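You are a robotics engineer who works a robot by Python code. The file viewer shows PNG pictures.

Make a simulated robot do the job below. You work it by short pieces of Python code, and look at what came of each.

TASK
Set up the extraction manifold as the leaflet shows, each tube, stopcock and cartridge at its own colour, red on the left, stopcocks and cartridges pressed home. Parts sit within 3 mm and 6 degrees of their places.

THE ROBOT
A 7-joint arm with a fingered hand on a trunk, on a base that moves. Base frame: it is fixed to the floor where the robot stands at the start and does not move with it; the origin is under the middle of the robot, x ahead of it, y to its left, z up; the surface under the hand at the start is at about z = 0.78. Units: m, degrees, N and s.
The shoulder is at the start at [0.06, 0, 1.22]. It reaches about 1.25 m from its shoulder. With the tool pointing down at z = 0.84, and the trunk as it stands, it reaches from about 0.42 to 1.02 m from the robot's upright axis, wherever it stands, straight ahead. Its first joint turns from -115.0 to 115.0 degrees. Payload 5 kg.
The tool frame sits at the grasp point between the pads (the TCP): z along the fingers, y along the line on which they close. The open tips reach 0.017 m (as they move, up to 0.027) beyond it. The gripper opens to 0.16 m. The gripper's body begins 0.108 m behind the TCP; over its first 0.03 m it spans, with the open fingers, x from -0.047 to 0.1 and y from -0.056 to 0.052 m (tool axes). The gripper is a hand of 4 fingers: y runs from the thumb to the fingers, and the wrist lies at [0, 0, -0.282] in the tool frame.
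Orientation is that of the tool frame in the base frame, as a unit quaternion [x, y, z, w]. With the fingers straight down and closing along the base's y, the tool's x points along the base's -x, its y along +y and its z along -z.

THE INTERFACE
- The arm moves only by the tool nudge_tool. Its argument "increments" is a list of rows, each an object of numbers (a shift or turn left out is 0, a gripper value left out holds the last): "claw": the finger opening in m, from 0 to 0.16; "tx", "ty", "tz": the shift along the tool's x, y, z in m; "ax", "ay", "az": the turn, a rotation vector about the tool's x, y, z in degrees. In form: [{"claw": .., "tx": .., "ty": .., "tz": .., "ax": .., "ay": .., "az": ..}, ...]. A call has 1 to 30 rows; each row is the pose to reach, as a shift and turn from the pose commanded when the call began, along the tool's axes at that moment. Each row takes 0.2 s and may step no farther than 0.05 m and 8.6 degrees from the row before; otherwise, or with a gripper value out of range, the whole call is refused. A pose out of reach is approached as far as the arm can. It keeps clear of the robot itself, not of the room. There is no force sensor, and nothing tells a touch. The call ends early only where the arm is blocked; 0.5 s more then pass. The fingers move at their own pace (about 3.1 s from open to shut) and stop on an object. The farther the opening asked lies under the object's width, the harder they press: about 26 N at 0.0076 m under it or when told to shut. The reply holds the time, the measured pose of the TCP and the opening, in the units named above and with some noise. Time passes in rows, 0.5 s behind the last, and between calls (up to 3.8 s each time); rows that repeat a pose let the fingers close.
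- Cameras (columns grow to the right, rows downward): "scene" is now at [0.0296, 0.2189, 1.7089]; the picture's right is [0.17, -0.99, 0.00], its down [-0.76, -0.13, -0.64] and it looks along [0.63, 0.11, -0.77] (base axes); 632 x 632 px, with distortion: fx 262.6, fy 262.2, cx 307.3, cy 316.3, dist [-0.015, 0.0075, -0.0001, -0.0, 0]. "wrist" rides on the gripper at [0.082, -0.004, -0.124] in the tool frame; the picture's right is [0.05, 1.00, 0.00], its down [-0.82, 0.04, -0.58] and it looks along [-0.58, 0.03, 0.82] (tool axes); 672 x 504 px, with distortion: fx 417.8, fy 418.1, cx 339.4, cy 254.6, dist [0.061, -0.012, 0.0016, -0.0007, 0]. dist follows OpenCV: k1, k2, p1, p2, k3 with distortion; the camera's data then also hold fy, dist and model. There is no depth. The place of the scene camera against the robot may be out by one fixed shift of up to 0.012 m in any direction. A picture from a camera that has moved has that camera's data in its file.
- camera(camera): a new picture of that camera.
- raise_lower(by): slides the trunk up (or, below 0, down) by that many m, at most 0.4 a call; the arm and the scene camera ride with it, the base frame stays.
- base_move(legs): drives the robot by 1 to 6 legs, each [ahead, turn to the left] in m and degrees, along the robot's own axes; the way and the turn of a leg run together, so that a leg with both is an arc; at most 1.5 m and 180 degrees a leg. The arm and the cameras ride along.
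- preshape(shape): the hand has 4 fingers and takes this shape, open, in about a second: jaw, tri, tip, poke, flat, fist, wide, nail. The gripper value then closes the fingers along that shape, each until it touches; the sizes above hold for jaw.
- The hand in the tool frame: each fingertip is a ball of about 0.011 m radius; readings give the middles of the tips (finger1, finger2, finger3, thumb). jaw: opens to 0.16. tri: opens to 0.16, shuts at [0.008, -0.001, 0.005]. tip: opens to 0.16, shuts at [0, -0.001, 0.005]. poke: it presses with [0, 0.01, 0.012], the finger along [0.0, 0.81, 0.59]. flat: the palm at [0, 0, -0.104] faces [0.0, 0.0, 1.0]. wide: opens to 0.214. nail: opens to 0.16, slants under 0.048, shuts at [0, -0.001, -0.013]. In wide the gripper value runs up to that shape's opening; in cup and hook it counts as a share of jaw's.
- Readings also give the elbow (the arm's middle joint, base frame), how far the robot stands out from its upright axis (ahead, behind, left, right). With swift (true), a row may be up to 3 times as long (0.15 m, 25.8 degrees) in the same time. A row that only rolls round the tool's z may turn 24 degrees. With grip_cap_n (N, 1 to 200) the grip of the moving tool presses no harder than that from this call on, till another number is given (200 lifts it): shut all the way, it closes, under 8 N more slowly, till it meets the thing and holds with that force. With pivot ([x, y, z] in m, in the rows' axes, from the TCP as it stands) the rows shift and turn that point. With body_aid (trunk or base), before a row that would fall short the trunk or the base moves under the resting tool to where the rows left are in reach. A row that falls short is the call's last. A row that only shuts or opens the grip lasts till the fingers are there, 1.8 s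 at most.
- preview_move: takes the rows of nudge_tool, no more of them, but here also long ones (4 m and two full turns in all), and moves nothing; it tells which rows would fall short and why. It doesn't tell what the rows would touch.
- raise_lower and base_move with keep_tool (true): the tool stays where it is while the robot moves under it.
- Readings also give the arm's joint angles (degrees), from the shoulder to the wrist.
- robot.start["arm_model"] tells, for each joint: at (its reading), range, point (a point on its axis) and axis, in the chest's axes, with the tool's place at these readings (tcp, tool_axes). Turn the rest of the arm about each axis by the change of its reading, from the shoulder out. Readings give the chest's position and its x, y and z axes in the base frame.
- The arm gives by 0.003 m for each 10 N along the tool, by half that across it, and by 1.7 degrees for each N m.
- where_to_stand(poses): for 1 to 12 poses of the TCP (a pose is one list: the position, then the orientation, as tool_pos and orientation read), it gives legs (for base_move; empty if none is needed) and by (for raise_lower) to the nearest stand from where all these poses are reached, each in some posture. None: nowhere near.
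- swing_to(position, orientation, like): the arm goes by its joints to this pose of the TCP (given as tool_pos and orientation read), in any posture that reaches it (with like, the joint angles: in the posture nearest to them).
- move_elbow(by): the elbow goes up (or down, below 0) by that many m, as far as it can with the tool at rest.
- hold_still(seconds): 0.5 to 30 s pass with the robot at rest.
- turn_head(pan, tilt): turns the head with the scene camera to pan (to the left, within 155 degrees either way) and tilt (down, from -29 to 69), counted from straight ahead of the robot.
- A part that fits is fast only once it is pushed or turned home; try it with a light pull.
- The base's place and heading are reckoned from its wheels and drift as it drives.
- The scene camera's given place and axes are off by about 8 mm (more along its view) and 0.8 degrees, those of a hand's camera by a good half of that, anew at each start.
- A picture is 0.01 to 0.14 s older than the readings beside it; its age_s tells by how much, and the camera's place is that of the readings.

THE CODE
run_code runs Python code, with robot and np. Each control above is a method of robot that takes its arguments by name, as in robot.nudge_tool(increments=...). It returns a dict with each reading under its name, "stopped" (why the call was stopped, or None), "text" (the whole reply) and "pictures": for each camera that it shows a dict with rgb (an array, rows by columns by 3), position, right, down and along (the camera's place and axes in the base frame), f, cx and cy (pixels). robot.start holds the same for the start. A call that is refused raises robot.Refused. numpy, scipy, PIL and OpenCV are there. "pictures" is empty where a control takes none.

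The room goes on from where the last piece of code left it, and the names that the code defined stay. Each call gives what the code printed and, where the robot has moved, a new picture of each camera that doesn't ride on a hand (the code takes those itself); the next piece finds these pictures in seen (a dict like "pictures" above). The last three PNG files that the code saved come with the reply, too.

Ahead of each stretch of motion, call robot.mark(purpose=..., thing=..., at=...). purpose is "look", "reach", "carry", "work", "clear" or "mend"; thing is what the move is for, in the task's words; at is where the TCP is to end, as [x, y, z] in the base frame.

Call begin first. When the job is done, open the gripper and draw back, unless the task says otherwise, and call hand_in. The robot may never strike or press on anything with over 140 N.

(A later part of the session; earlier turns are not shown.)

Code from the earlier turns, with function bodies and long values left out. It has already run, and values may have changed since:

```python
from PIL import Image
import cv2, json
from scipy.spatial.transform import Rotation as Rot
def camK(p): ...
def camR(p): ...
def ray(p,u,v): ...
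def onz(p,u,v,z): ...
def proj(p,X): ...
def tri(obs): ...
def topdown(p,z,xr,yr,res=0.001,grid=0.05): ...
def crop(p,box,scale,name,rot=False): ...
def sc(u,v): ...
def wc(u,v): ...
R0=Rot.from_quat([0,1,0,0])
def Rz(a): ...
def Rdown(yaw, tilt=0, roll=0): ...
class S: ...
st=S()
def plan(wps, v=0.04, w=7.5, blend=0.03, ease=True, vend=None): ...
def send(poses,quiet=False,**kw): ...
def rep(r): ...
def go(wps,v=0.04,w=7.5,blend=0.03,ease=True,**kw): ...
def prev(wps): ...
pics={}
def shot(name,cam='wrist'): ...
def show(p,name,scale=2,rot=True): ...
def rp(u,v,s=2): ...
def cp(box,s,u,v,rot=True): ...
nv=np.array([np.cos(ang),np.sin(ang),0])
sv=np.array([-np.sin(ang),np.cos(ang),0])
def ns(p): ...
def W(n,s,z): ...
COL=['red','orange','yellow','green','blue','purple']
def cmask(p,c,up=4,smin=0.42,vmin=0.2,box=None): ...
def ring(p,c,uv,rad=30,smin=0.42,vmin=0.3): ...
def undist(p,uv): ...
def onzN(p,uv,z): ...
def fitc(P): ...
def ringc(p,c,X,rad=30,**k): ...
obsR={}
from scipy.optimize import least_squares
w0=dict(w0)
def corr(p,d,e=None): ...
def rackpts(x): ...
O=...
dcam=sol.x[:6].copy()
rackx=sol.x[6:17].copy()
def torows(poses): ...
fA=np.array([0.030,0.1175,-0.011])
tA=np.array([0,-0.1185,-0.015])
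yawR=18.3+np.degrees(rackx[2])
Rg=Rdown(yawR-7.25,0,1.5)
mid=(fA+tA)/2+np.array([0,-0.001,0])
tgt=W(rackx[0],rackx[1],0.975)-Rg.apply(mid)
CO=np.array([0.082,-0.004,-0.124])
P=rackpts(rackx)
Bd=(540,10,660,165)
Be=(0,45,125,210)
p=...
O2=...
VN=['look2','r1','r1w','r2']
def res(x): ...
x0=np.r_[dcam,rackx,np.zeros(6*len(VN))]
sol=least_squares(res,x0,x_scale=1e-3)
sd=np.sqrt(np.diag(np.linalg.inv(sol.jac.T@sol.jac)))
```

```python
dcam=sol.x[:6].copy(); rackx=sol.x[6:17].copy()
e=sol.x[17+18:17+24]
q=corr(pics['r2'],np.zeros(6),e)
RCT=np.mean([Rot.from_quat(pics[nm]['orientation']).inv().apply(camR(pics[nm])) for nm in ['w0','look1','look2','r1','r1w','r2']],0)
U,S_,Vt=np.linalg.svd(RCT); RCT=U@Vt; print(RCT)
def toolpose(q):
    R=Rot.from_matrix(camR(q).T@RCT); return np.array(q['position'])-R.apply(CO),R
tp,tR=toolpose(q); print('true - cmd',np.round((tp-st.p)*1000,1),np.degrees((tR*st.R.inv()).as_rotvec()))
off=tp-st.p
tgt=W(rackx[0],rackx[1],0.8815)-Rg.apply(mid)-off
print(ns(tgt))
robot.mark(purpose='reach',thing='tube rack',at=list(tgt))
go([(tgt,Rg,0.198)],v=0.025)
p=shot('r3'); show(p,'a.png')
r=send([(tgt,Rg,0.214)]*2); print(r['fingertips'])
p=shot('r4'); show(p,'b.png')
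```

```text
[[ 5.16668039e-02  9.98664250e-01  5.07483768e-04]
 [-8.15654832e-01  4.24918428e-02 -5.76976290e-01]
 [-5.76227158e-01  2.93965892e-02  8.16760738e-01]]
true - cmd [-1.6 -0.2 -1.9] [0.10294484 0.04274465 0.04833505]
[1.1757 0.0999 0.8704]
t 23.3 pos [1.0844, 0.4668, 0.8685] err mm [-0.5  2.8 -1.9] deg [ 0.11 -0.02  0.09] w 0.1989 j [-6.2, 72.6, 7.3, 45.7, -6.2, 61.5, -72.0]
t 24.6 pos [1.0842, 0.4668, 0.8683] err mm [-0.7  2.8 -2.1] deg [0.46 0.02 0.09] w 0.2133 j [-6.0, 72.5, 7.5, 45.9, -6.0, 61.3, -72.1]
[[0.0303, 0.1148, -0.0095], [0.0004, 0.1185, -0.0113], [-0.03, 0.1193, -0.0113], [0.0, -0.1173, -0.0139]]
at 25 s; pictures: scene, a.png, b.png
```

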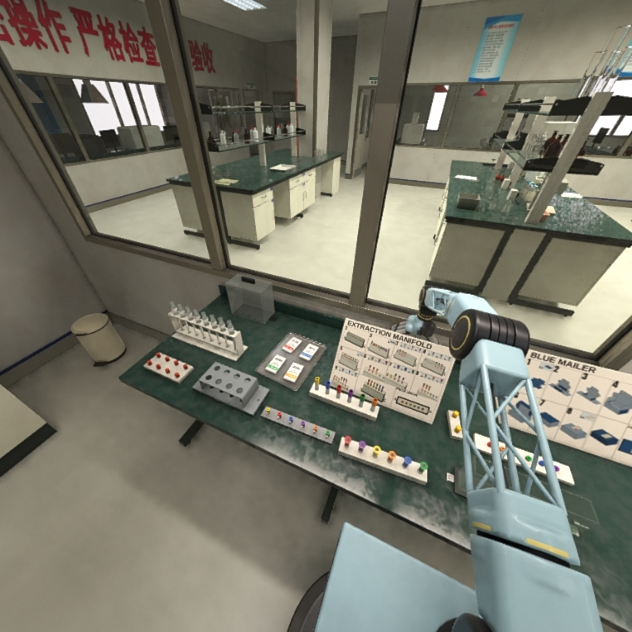

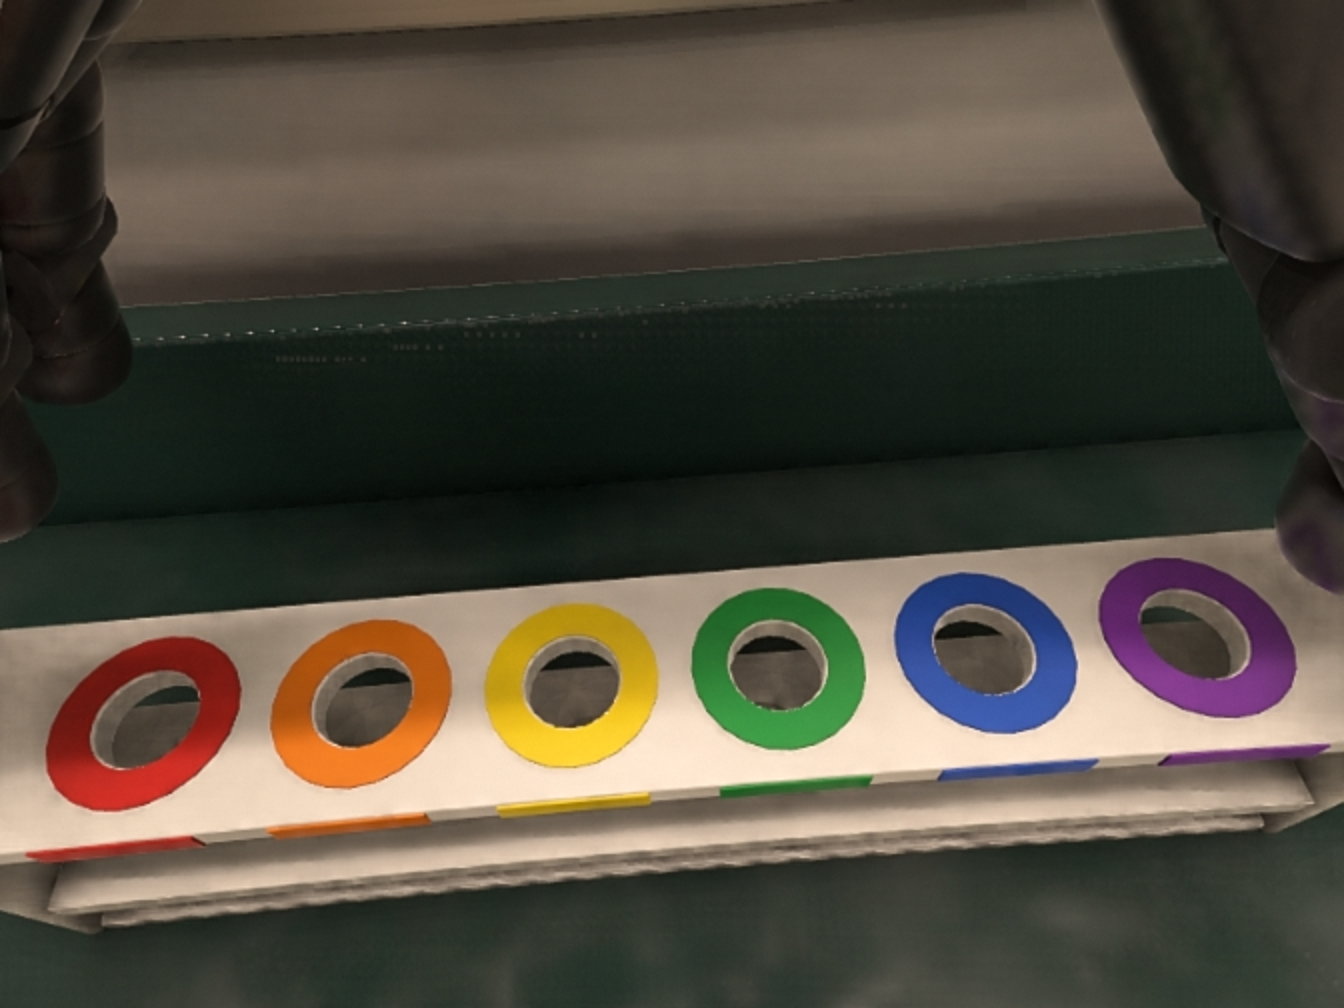

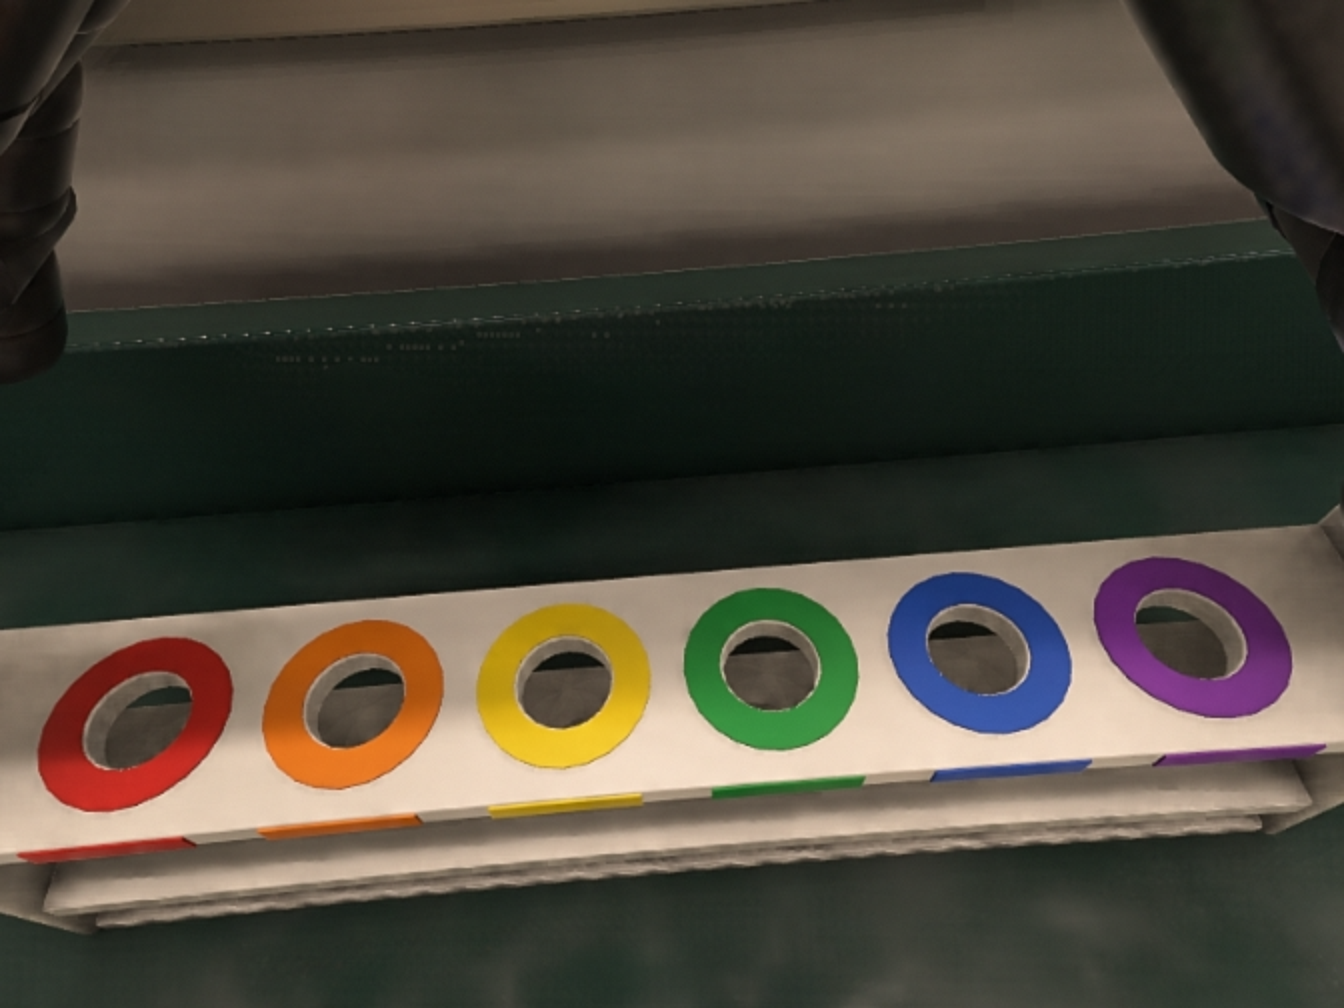

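```python
def pnp_rack(p):
    # rack pose in the tool frame from its six rings
    TC=toolcam(p); 
    Z=pnp_rack.prev
    pts=[]
    for i,c in enumerate(COL):
        X=Z[0]+Z[1]*(2.5-i)*0.038
        k=ring(TC,c,proj(TC,X)[0],rad=62,vmin=0.2)
        n=undist(TC,k); el=cv2.fitEllipse((n*1000).astype(np.float32)); pts.append((np.array(el[0])/1000,el[1]))
    return np.array([a for a,b in pts])
def toolcam(p):
    q=dict(p); q['position']=CO.copy(); q['right'],q['down'],q['along']=RCT
    return corr(q,dcam)
pnp_rack.prev=(Rg.inv().apply(W(rackx[0],rackx[1],rackx[4])-st.p),Rg.inv().apply(sv))
a0=pnp_rack(pics['r4'])
robot.mark(purpose='carry',thing='tube rack',at=list(W(0.72,-0.24,0.91)))
r=go([(st.p+[0,0,0.035],Rg,None)],v=0.012); print(r['fingertips'])
p=shot('r5'); show(p,'a.png')
print(np.round((pnp_rack(p)-a0)*418,2))
```

```text
t 25.9 pos [1.0838, 0.4655, 0.903] err mm [-1.1  1.5 -2.4] deg [ 0.11 -0.02  0.09] w 0.2132 j [-6.0, 70.0, 7.5, 46.6, -6.2, 63.1, -72.0]
[[0.0303, 0.1148, -0.0095], [0.0004, 0.1185, -0.0113], [-0.03, 0.1193, -0.0113], [0.0, -0.1173, -0.0139]]
[[ 4.63  1.  ]
 [ 4.68  0.78]
 [ 4.87  0.49]
 [ 5.18  0.23]
 [ 5.65 -0.04]
 [ 6.26 -0.33]]
at 27 s; pictures: scene, a.png
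```

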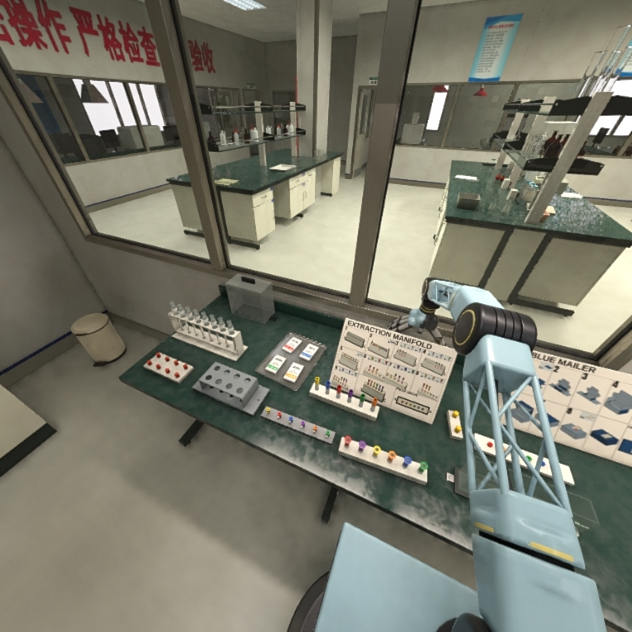

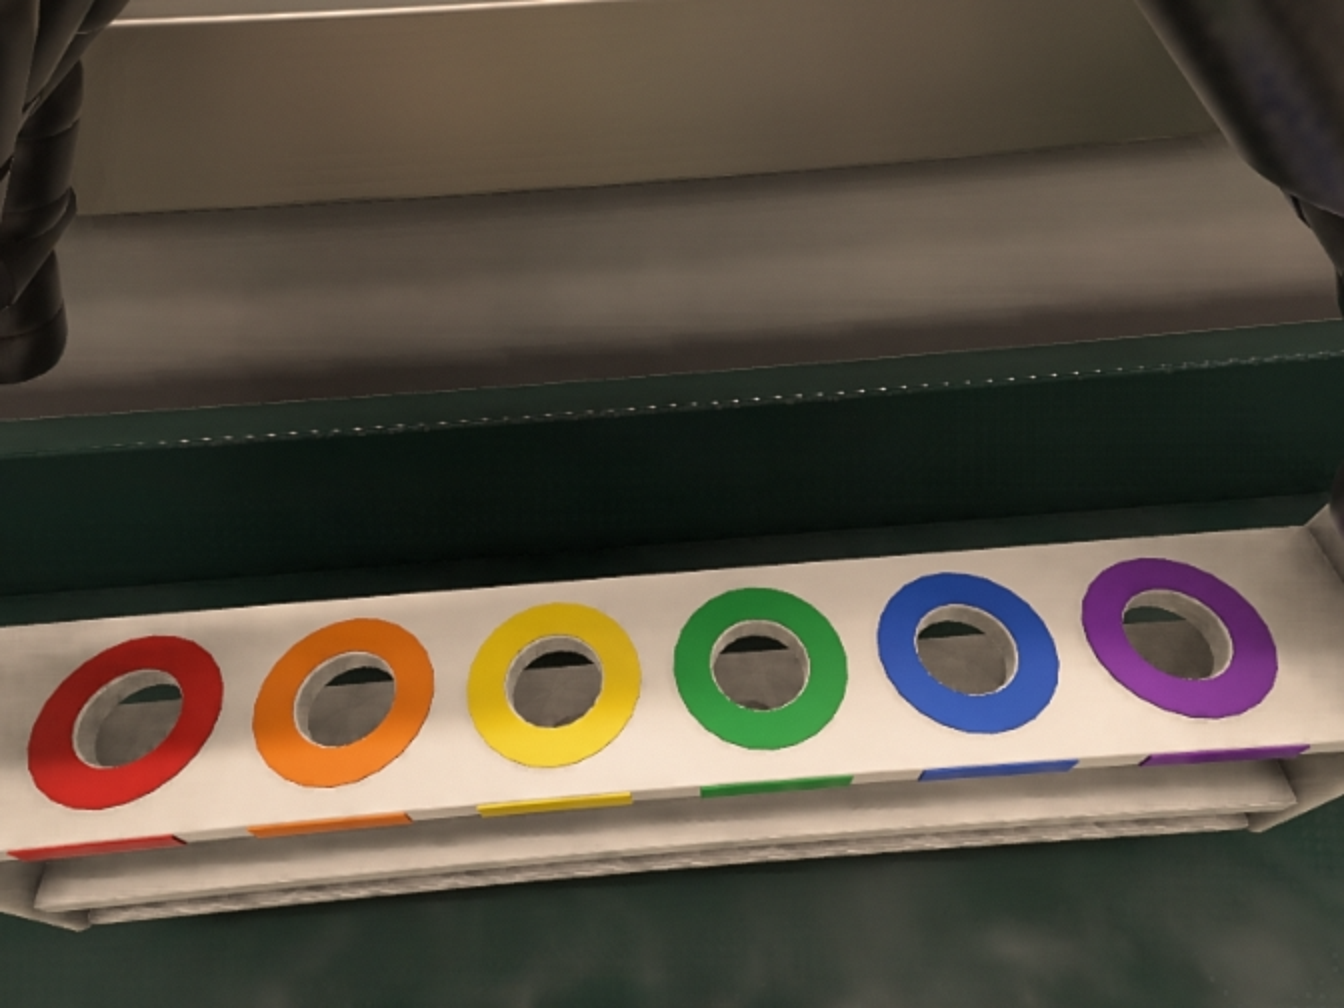

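```python
a1=pnp_rack(pics['r5'])
p=shot('r6')
print(np.round((pnp_rack(p)-a1)*418,2))
im=np.hstack([pics[n]['rgb'][::-1,::-1][:330,520:] for n in ['r1w','r3','r4','r5','r6']])
im=np.clip(im.astype(float)*2,0,255).astype(np.uint8)
Image.fromarray(im).resize((im.shape[1]*2,im.shape[0]*2),Image.BICUBIC).save('a.png')
print(st.last['text'])
```

```text
[[ 8.1   2.34]
 [ 7.83  1.25]
 [ 7.01  0.59]
 [ 6.78 -0.03]
 [ 7.2  -0.76]
 [ 8.27 -1.52]]
t: 25.9
tool_pos: [1.0838, 0.4655, 0.903]
orientation: [-0.094, 0.995, 0.014, -0.001]
width: 0.2132
shape: wide
fingertips: [[0.0303, 0.1148, -0.0095], [0.0004, 0.1185, -0.0113], [-0.03, 0.1193, -0.0113], [0.0, -0.1173, -0.0139]]
joint angles: [-6.0, 70.0, 7.5, 46.6, -6.2, 63.1, -72.0]
elbow: [0.7036, 0.2502, 1.3525]
joints allow a turn about the tool's z of: [260.0, -110.0]
trunk travel left (down, up): [-0.575, 0.415]
robot x, y, heading: [0.2052, 0.0339, 17.5]
stands out: [1.023, 0.31, 0.368, 0.35]
chest position: [0.2074, 0.0336, 1.2201]
chest axes: [[0.9536, 0.301, -0.0003], [-0.301, 0.9536, -0.0002], [0.0002, 0.0002, 1.0]]
head pan, tilt: [25.1, 40.1]
at 29 s; pictures: a.png
```

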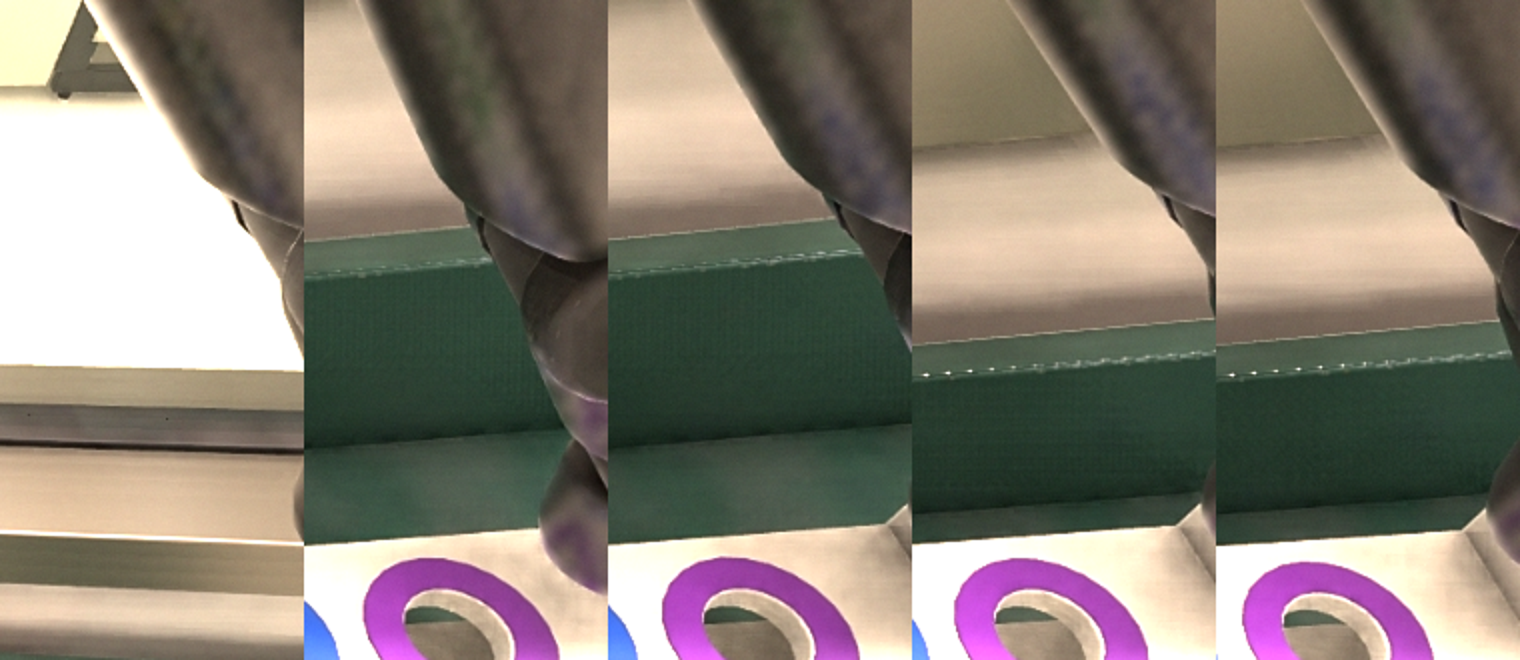

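```python
a2=pnp_rack(pics['r6'])
p=shot('r7'); a3=pnp_rack(p); print(np.round((a3-a2)*418,2).tolist())
r=robot.hold_still(seconds=1.0); st.last=r; print(r['t'],r['fingertips'],r['width'])
p=shot('r8'); a4=pnp_rack(p); print(np.round((a4-a3)*418,2).tolist())
show(p,'a.png')
```

```text
[[-1.44, 0.04], [-1.6, 0.3], [-1.47, 0.39], [-1.37, 0.45], [-1.39, 0.55], [-1.58, 0.63]]
32.6 [[0.0293, 0.1166, -0.0071], [0.0004, 0.1185, -0.0113], [-0.03, 0.1193, -0.0113], [-0.0004, -0.1139, -0.0128]] 0.2049
[[0.61, -0.36], [0.65, -0.5], [0.59, -0.56], [0.48, -0.63], [0.49, -0.7], [0.58, -0.78]]
at 33 s; pictures: scene, a.png
```

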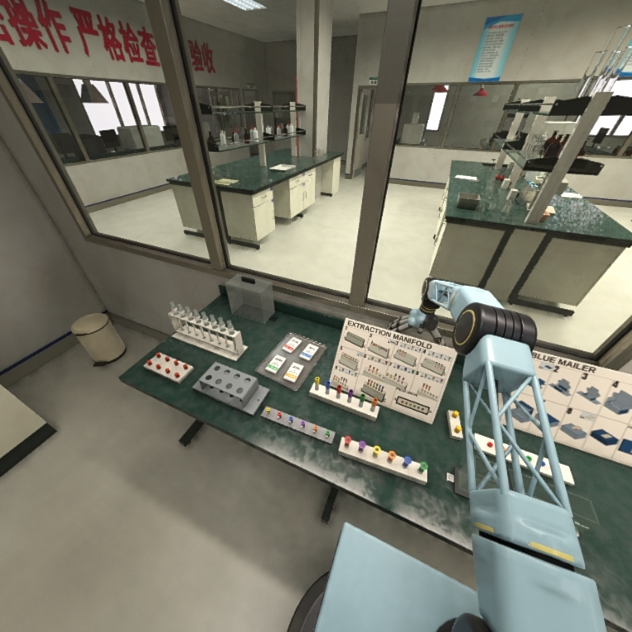

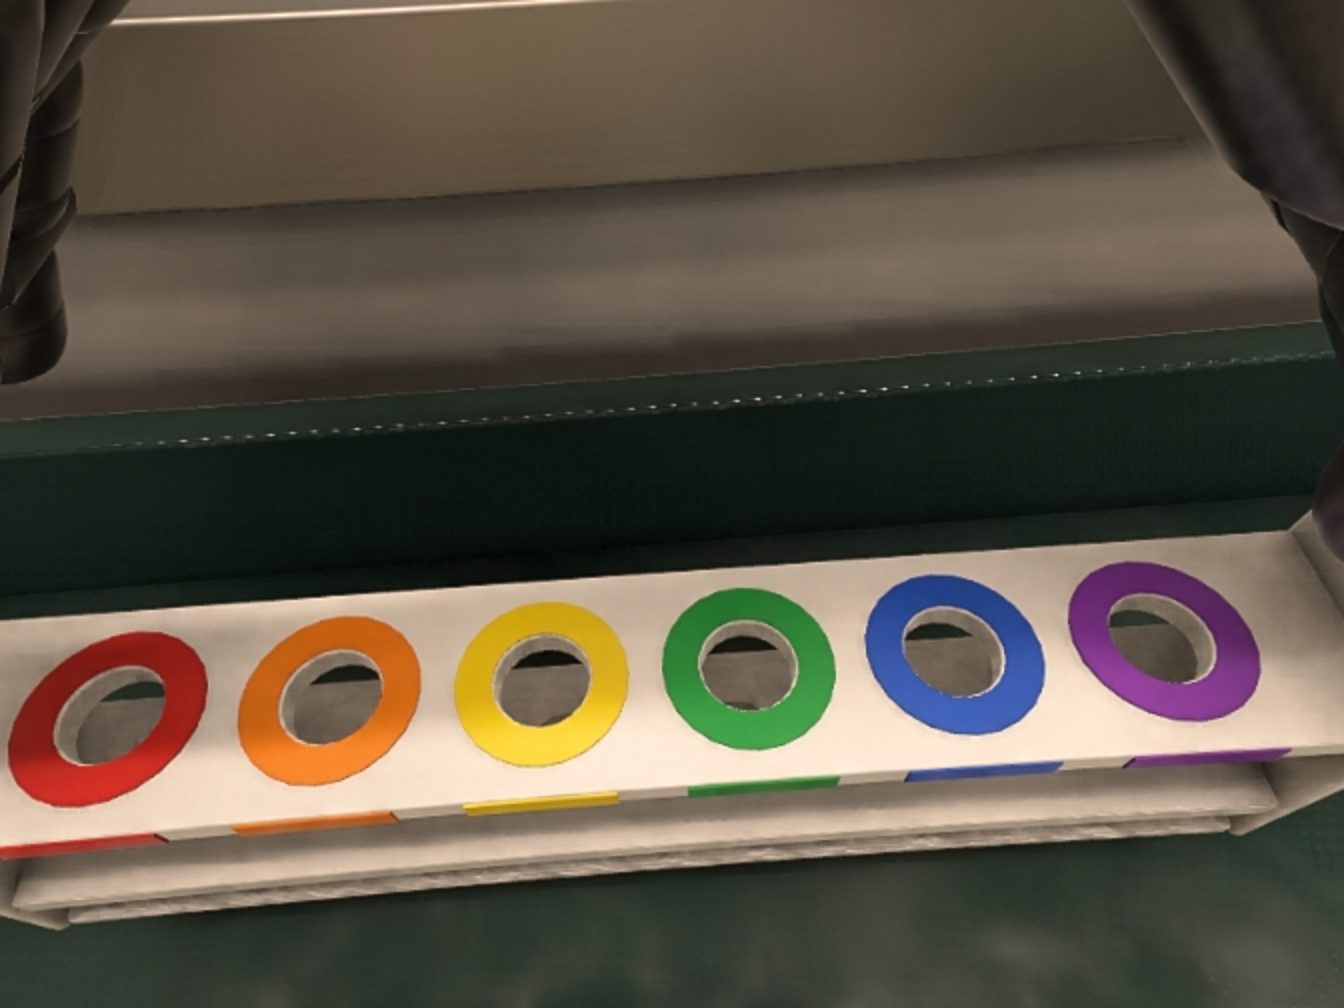

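```python
hov=W(0.726,-0.259,1.045)
wp=[(st.p*[1,1,0]+[0,0,1.175],Rg,None),(W(0.97,-0.06,1.175),Rg,None),(hov,Rg,None)]
r=prev(wp)
if 'every row is in reach' in r['text']:
    r=go(wp,v=0.03,blend=0.05); print(r['fingertips'])
    p=shot('k1'); show(p,'a.png')
    print(np.round((pnp_rack(p)-a4)*418,2).tolist())
```

```text
every row is in reach
fingertips at the last pose, as now bent (base frame): [[0.718, 0.091, 1.056], [0.747, 0.099, 1.059], [0.776, 0.104, 1.059], [0.79, -0.13, 1.054]]
t 43.4 pos [0.7668, -0.0169, 1.0442] err mm [-3.8  1.  -0.8] deg [ 0.24 -0.12  0.09] w 0.2047 j [30.0, 19.3, 4.4, 125.2, 0.3, 36.0, -109.4]
[[0.0293, 0.1166, -0.0071], [0.0004, 0.1185, -0.0113], [-0.03, 0.1193, -0.0113], [-0.0004, -0.1139, -0.0128]]
[[-0.28, 0.42], [-0.29, 0.31], [-0.21, 0.09], [-0.13, -0.09], [-0.07, -0.21], [-0.08, -0.22]]
at 44 s; pictures: scene, a.png
```

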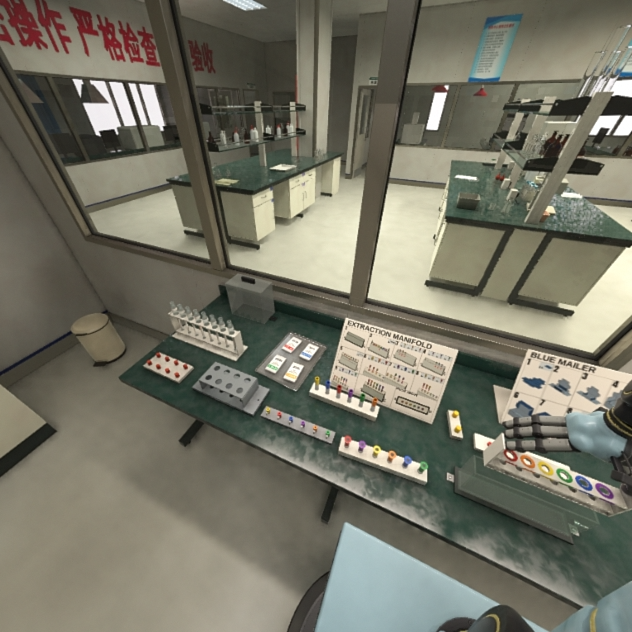

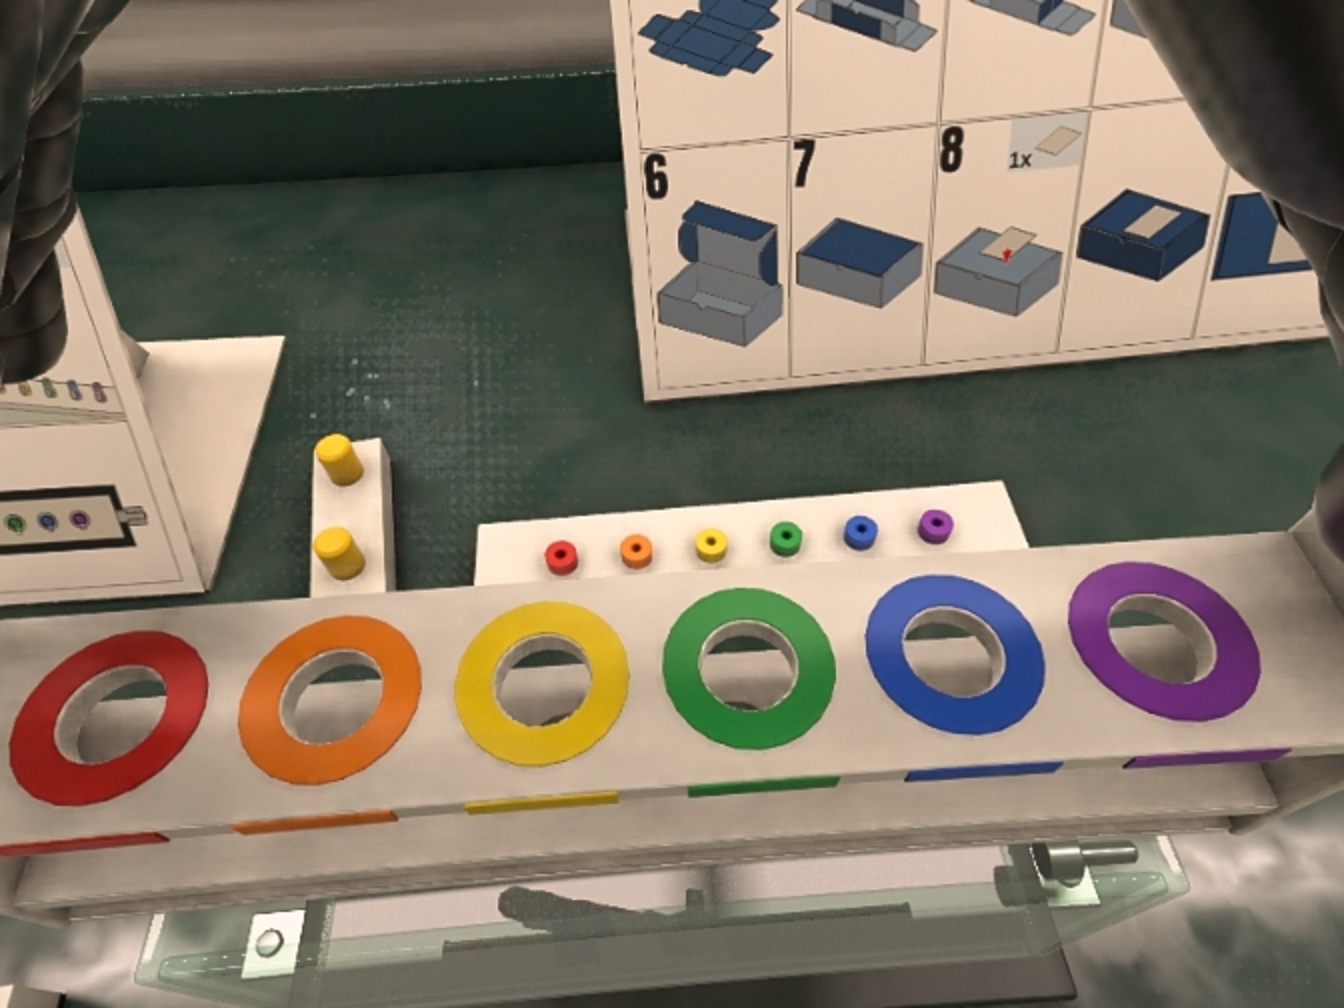

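```python
def gcrop(p,box,scale,name,gain=1.0,step=10,marks=None):
    # crop shown turned by 180 deg, labelled in original pixel coordinates
    im=p['rgb'][box[1]:box[3],box[0]:box[2]].astype(np.float32)*gain
    im=cv2.resize(np.clip(im,0,255).astype(np.uint8),None,fx=scale,fy=scale,interpolation=cv2.INTER_CUBIC)[::-1,::-1].copy()
    f=lambda u,v:(int(round((box[2]-u-0.5)*scale-0.5)),int(round((box[3]-v-0.5)*scale-0.5)))
    for u in range(-(-box[0]//step)*step,box[2],step):
        x,_=f(u,0); cv2.line(im,(x,0),(x,10),(0,255,255),1); cv2.putText(im,str(u),(x-12,22),0,0.4,(0,255,255),1)
    for v in range(-(-box[1]//step)*step,box[3],step):
        _,y=f(0,v); cv2.line(im,(0,y),(10,y),(0,255,255),1); cv2.putText(im,str(v),(12,y+4),0,0.4,(0,255,255),1)
    if marks is not None:
        for u,v in marks: cv2.circle(im,f(u,v),2,(255,0,255),-1)
    if name: Image.fromarray(im).save(name)
    return im
k1=pics['k1']
Bf=(512,0,672,100);Bg=(0,25,160,125)
gcrop(k1,Bf,9,'a.png',1.2); gcrop(k1,Bg,9,'b.png',1.2)
crop(seen['scene'],(440,400,632,560),7,'c.png')
```

```text
at 44 s; pictures: a.png, b.png, c.png
```

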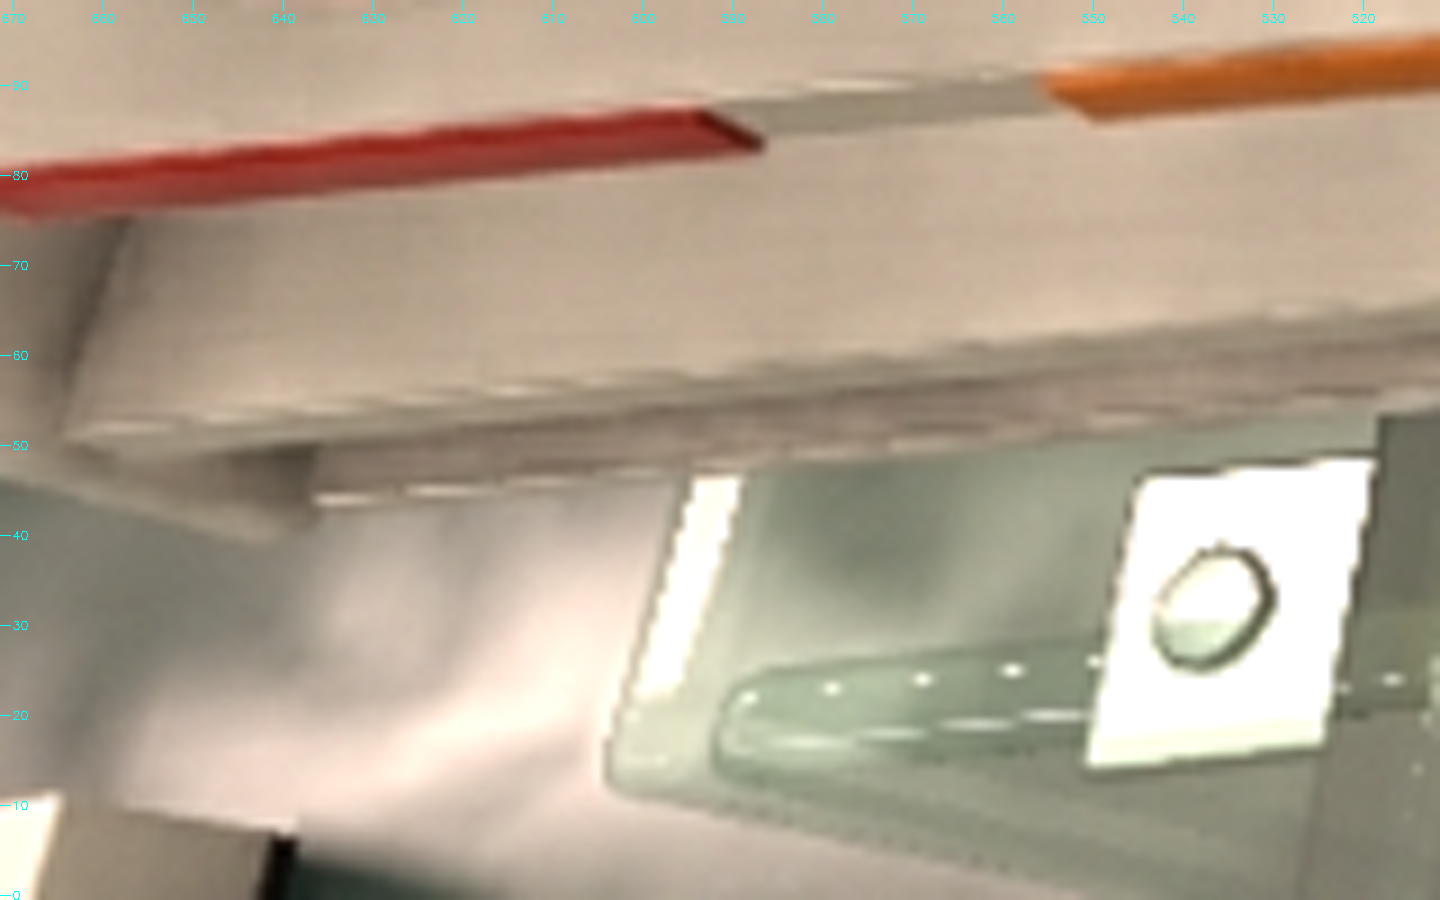

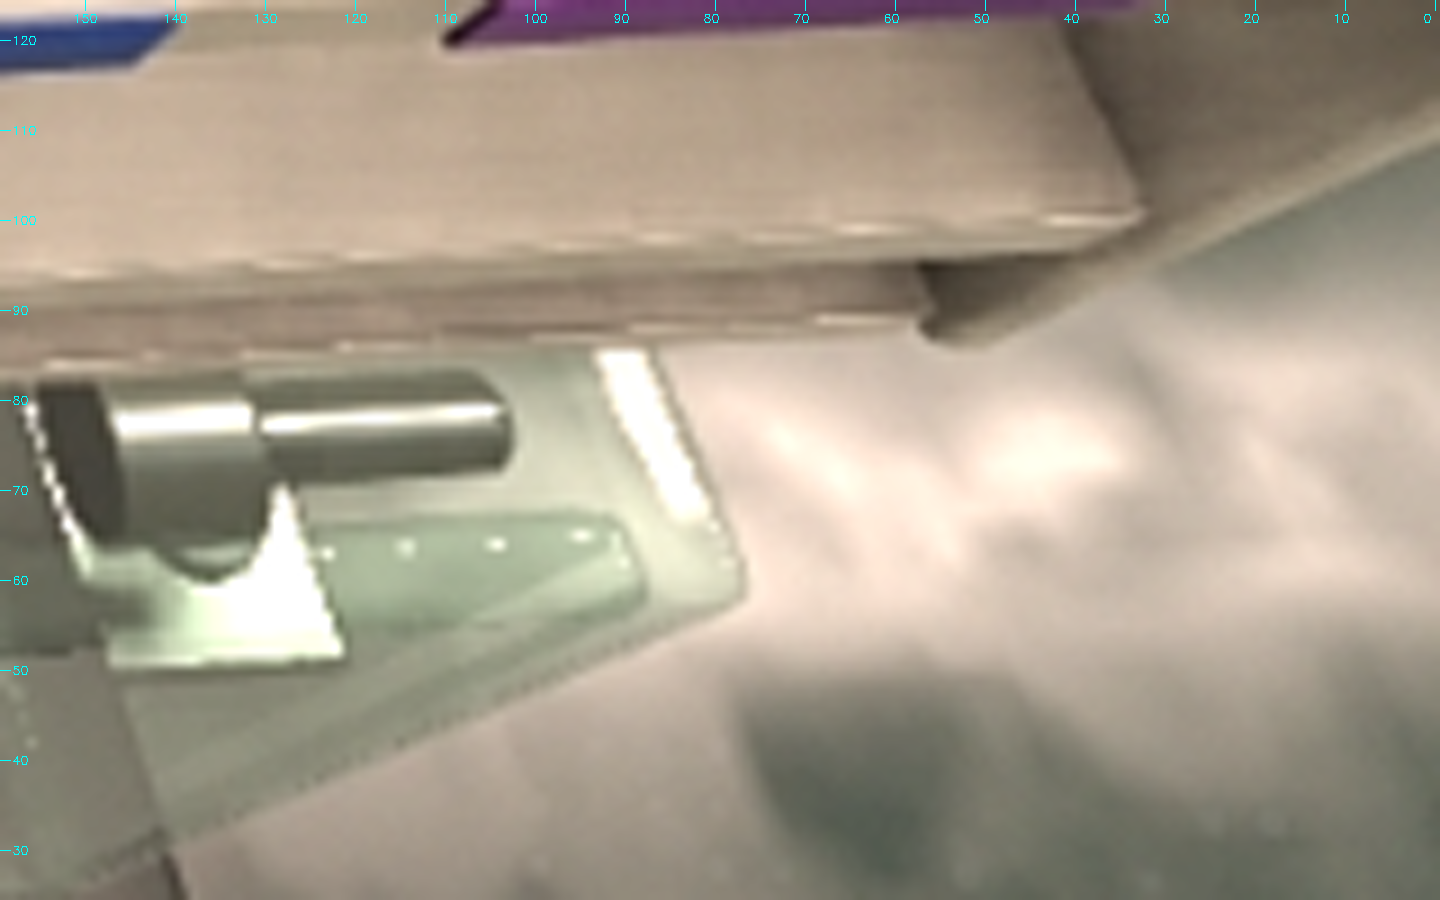

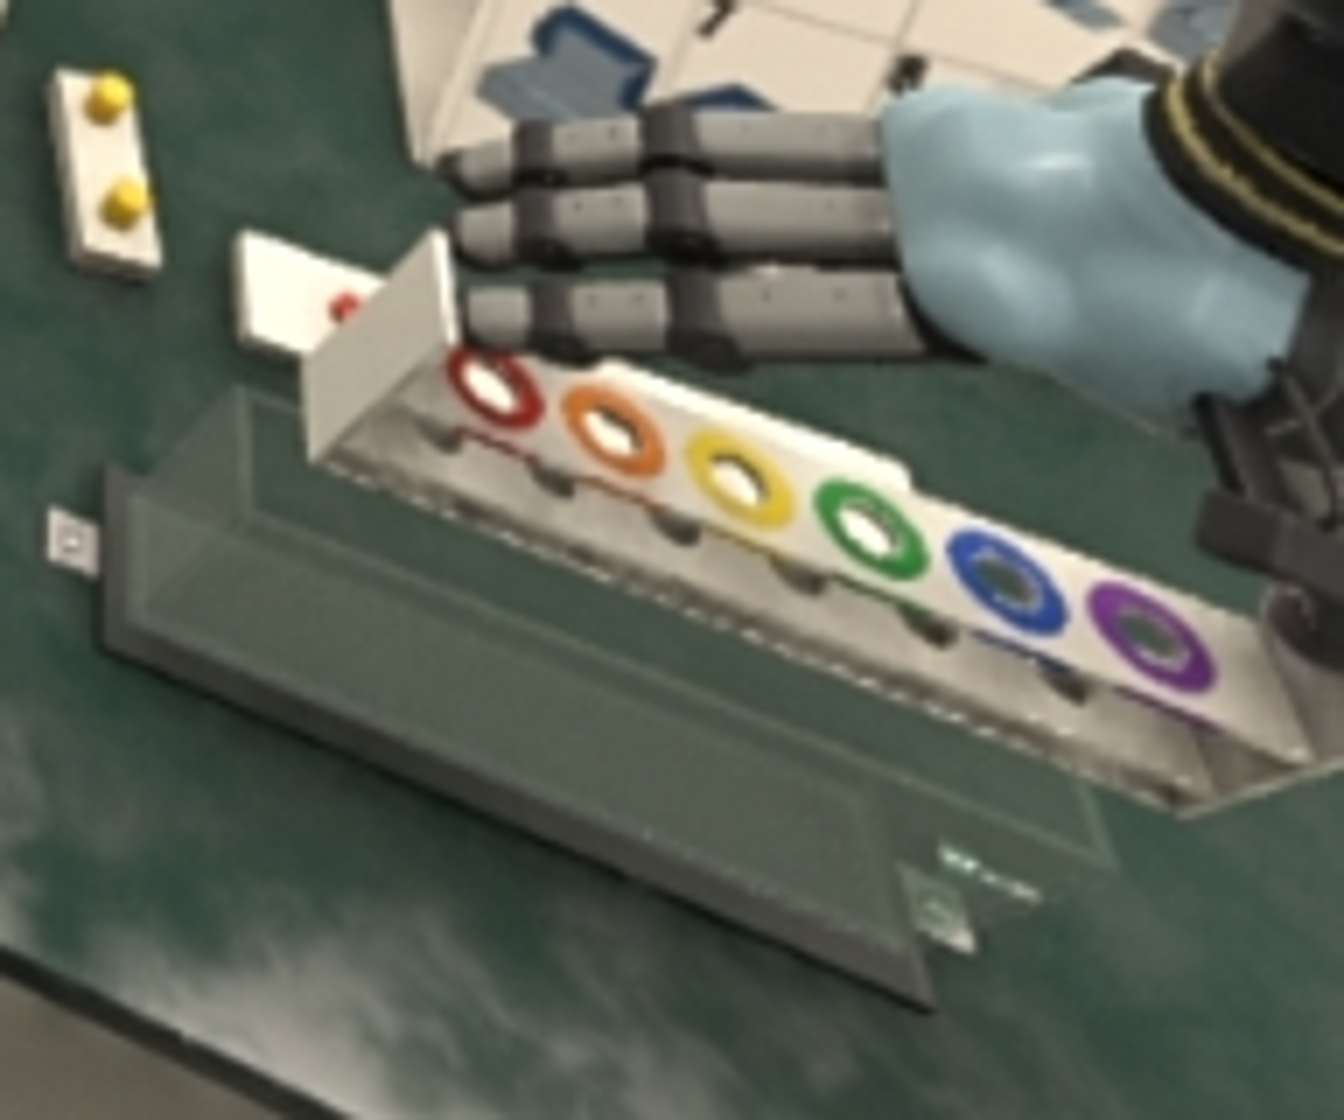

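```python
def camat(p,pose=None):
    # corrected camera, placed at the commanded tool pose
    tp,tR=pose if pose is not None else p['cmd']
    q=dict(p); q['position']=tp+tR.apply(CO); q['right'],q['down'],q['along']=tR.apply(RCT)
    return corr(q,dcam)
xm=rackx.copy(); xm[:3]=0
RM={k:ns(v)*1.0 for k,v in rackpts(xm).items()}
RM={k:np.array([v@nv,v@sv,v[2]-rackx[9]]) for k,v in rackpts(xm).items()}
BN=Rot.from_matrix(np.c_[nv,sv,[0,0,1]])
def fitrack(p,extra,x0):
    q=camat(p)
    def X(x,m): return W(*x[:3])+(BN*Rot.from_rotvec(x[3:])).apply(m)
    ed={}
    for c in COL:
        ed[c]=ring(q,c,proj(q,X(x0,RM[c]))[0],rad=66,vmin=0.2)[::6]
        ed[c]=ed[c][(ed[c][:,0]<669)&(ed[c][:,0]>2)]
    def f(x):
        R=BN*Rot.from_rotvec(x[3:6]); o=R.inv().apply(q['position']-W(*x[:3])); out=[]
        for c in COL:
            n=undist(q,ed[c]); d=R.inv().apply(np.c_[n,np.ones(len(n))]@camR(q))
            P=o+d*((RM[c][2]-o[2])/d[:,2])[:,None]
            r=np.linalg.norm(P[:,:2]-RM[c][:2],axis=1); out+=list((r-r.mean())/0.0003)
        for k,uv in extra: out+=list((proj(q,X(x,RM[k]))[0]-uv)/0.3)
        return np.array(out)
    s=least_squares(f,x0,x_scale=1e-3,loss='soft_l1')
    print('rack',np.round(s.x[:3],4),np.round(np.degrees(s.x[3:]),2),'res',np.round(s.fun[-2*len(extra):]*0.3,1),np.round(s.fun.std(),2))
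    return s.x
exr=[('boLf',cp(Bf,9,250,545)),('boRf',cp(Bg,9,975,347))]
xr=fitrack(k1,exr,np.array([0.711,-0.252,0.955,0,0,0]))
q=camat(k1)
for z in (0.903,0.907,0.911):
    a=[ns(onz(q,*uv,z)) for uv in [cp(Bf,9,600,780),cp(Bg,9,750,592),cp(Bf,9,682,480),cp(Bg,9,662,350),cp(Bf,9,775,470),cp(Bg,9,572,350),cp(Bf,9,900,655),cp(Bg,9,450,515)]]
    print(z,[list(x[:2]) for x in a])
print('screws',ns(onz(q,*cp(Bf,9,1213,607),0.786)),ns(onz(q,*cp(Bg,9,212,520),0.786)))
print('tab near edge',[ns(onz(q,*uv,0.783)) for uv in [cp(Bf,9,1086,768),cp(Bf,9,1322,745),cp(Bg,9,105,668),cp(Bg,9,345,658)]])
```

```text
rack [ 0.7106 -0.2541  0.961 ] [ 0.61 -0.2  -0.73] res [ 1.3  1.1 -2.5  0.7] 0.4
0.903 [[np.float64(0.6874), np.float64(-0.1078)], [np.float64(0.6851), np.float64(-0.4002)], [np.float64(0.7036), np.float64(-0.1079)], [np.float64(0.6991), np.float64(-0.4012)], [np.float64(0.7036), np.float64(-0.1136)], [np.float64(0.6995), np.float64(-0.3956)], [np.float64(0.6923), np.float64(-0.1241)], [np.float64(0.6905), np.float64(-0.3841)]]
0.907 [[np.float64(0.6868), np.float64(-0.1101)], [np.float64(0.6845), np.float64(-0.398)], [np.float64(0.7027), np.float64(-0.1102)], [np.float64(0.6983), np.float64(-0.399)], [np.float64(0.7027), np.float64(-0.1158)], [np.float64(0.6987), np.float64(-0.3935)], [np.float64(0.6916), np.float64(-0.1261)], [np.float64(0.6899), np.float64(-0.3821)]]
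0.911 [[np.float64(0.6862), np.float64(-0.1124)], [np.float64(0.6839), np.float64(-0.3958)], [np.float64(0.7019), np.float64(-0.1125)], [np.float64(0.6975), np.float64(-0.3968)], [np.float64(0.7018), np.float64(-0.1179)], [np.float64(0.6979), np.float64(-0.3914)], [np.float64(0.6909), np.float64(-0.1281)], [np.float64(0.6892), np.float64(-0.3802)]]
screws [ 0.7136 -0.0919  0.786 ] [ 0.7111 -0.4193  0.786 ]
tab near edge [array([ 0.7026, -0.0821,  0.783 ]), array([ 0.7022, -0.1024,  0.783 ]), array([ 0.7004, -0.4066,  0.783 ]), array([ 0.6998, -0.4279,  0.783 ])]
at 44 s; pictures: none, as the robot has not moved
```

```python
def moveobj(pc,Rc,pt,Rt):
    # tool pose that takes an object frame from (pc,Rc) to (pt,Rt)
    D=Rt*Rc.inv(); return pt+D.apply(st.p-pc), D*st.R
Rr=BN*Rot.from_rotvec(xr[3:]); Rw=BN*Rot.from_rotvec(np.radians([0,0,-0.43]))
tp,tR=moveobj(W(*xr[:3]),Rr,W(0.7125,-0.2543,0.932),Rw)
go([(tp,tR,None)],v=0.015)
k2=shot('k2')
Bf=(512,10,672,110);Bg=(0,35,160,135)
gcrop(k2,Bf,9,'a.png',1.2); gcrop(k2,Bg,9,'b.png',1.2); show(k2,'c.png')
```

```text
t 47.5 pos [0.7685, -0.0174, 1.014] err mm [-4.  -0.8 -2. ] deg [-0.19  0.23 -0.09] w 0.2047 j [28.6, 22.5, 3.6, 125.6, -1.4, 32.5, -107.4]
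at 48 s; pictures: scene, a.png, b.png, c.png
```

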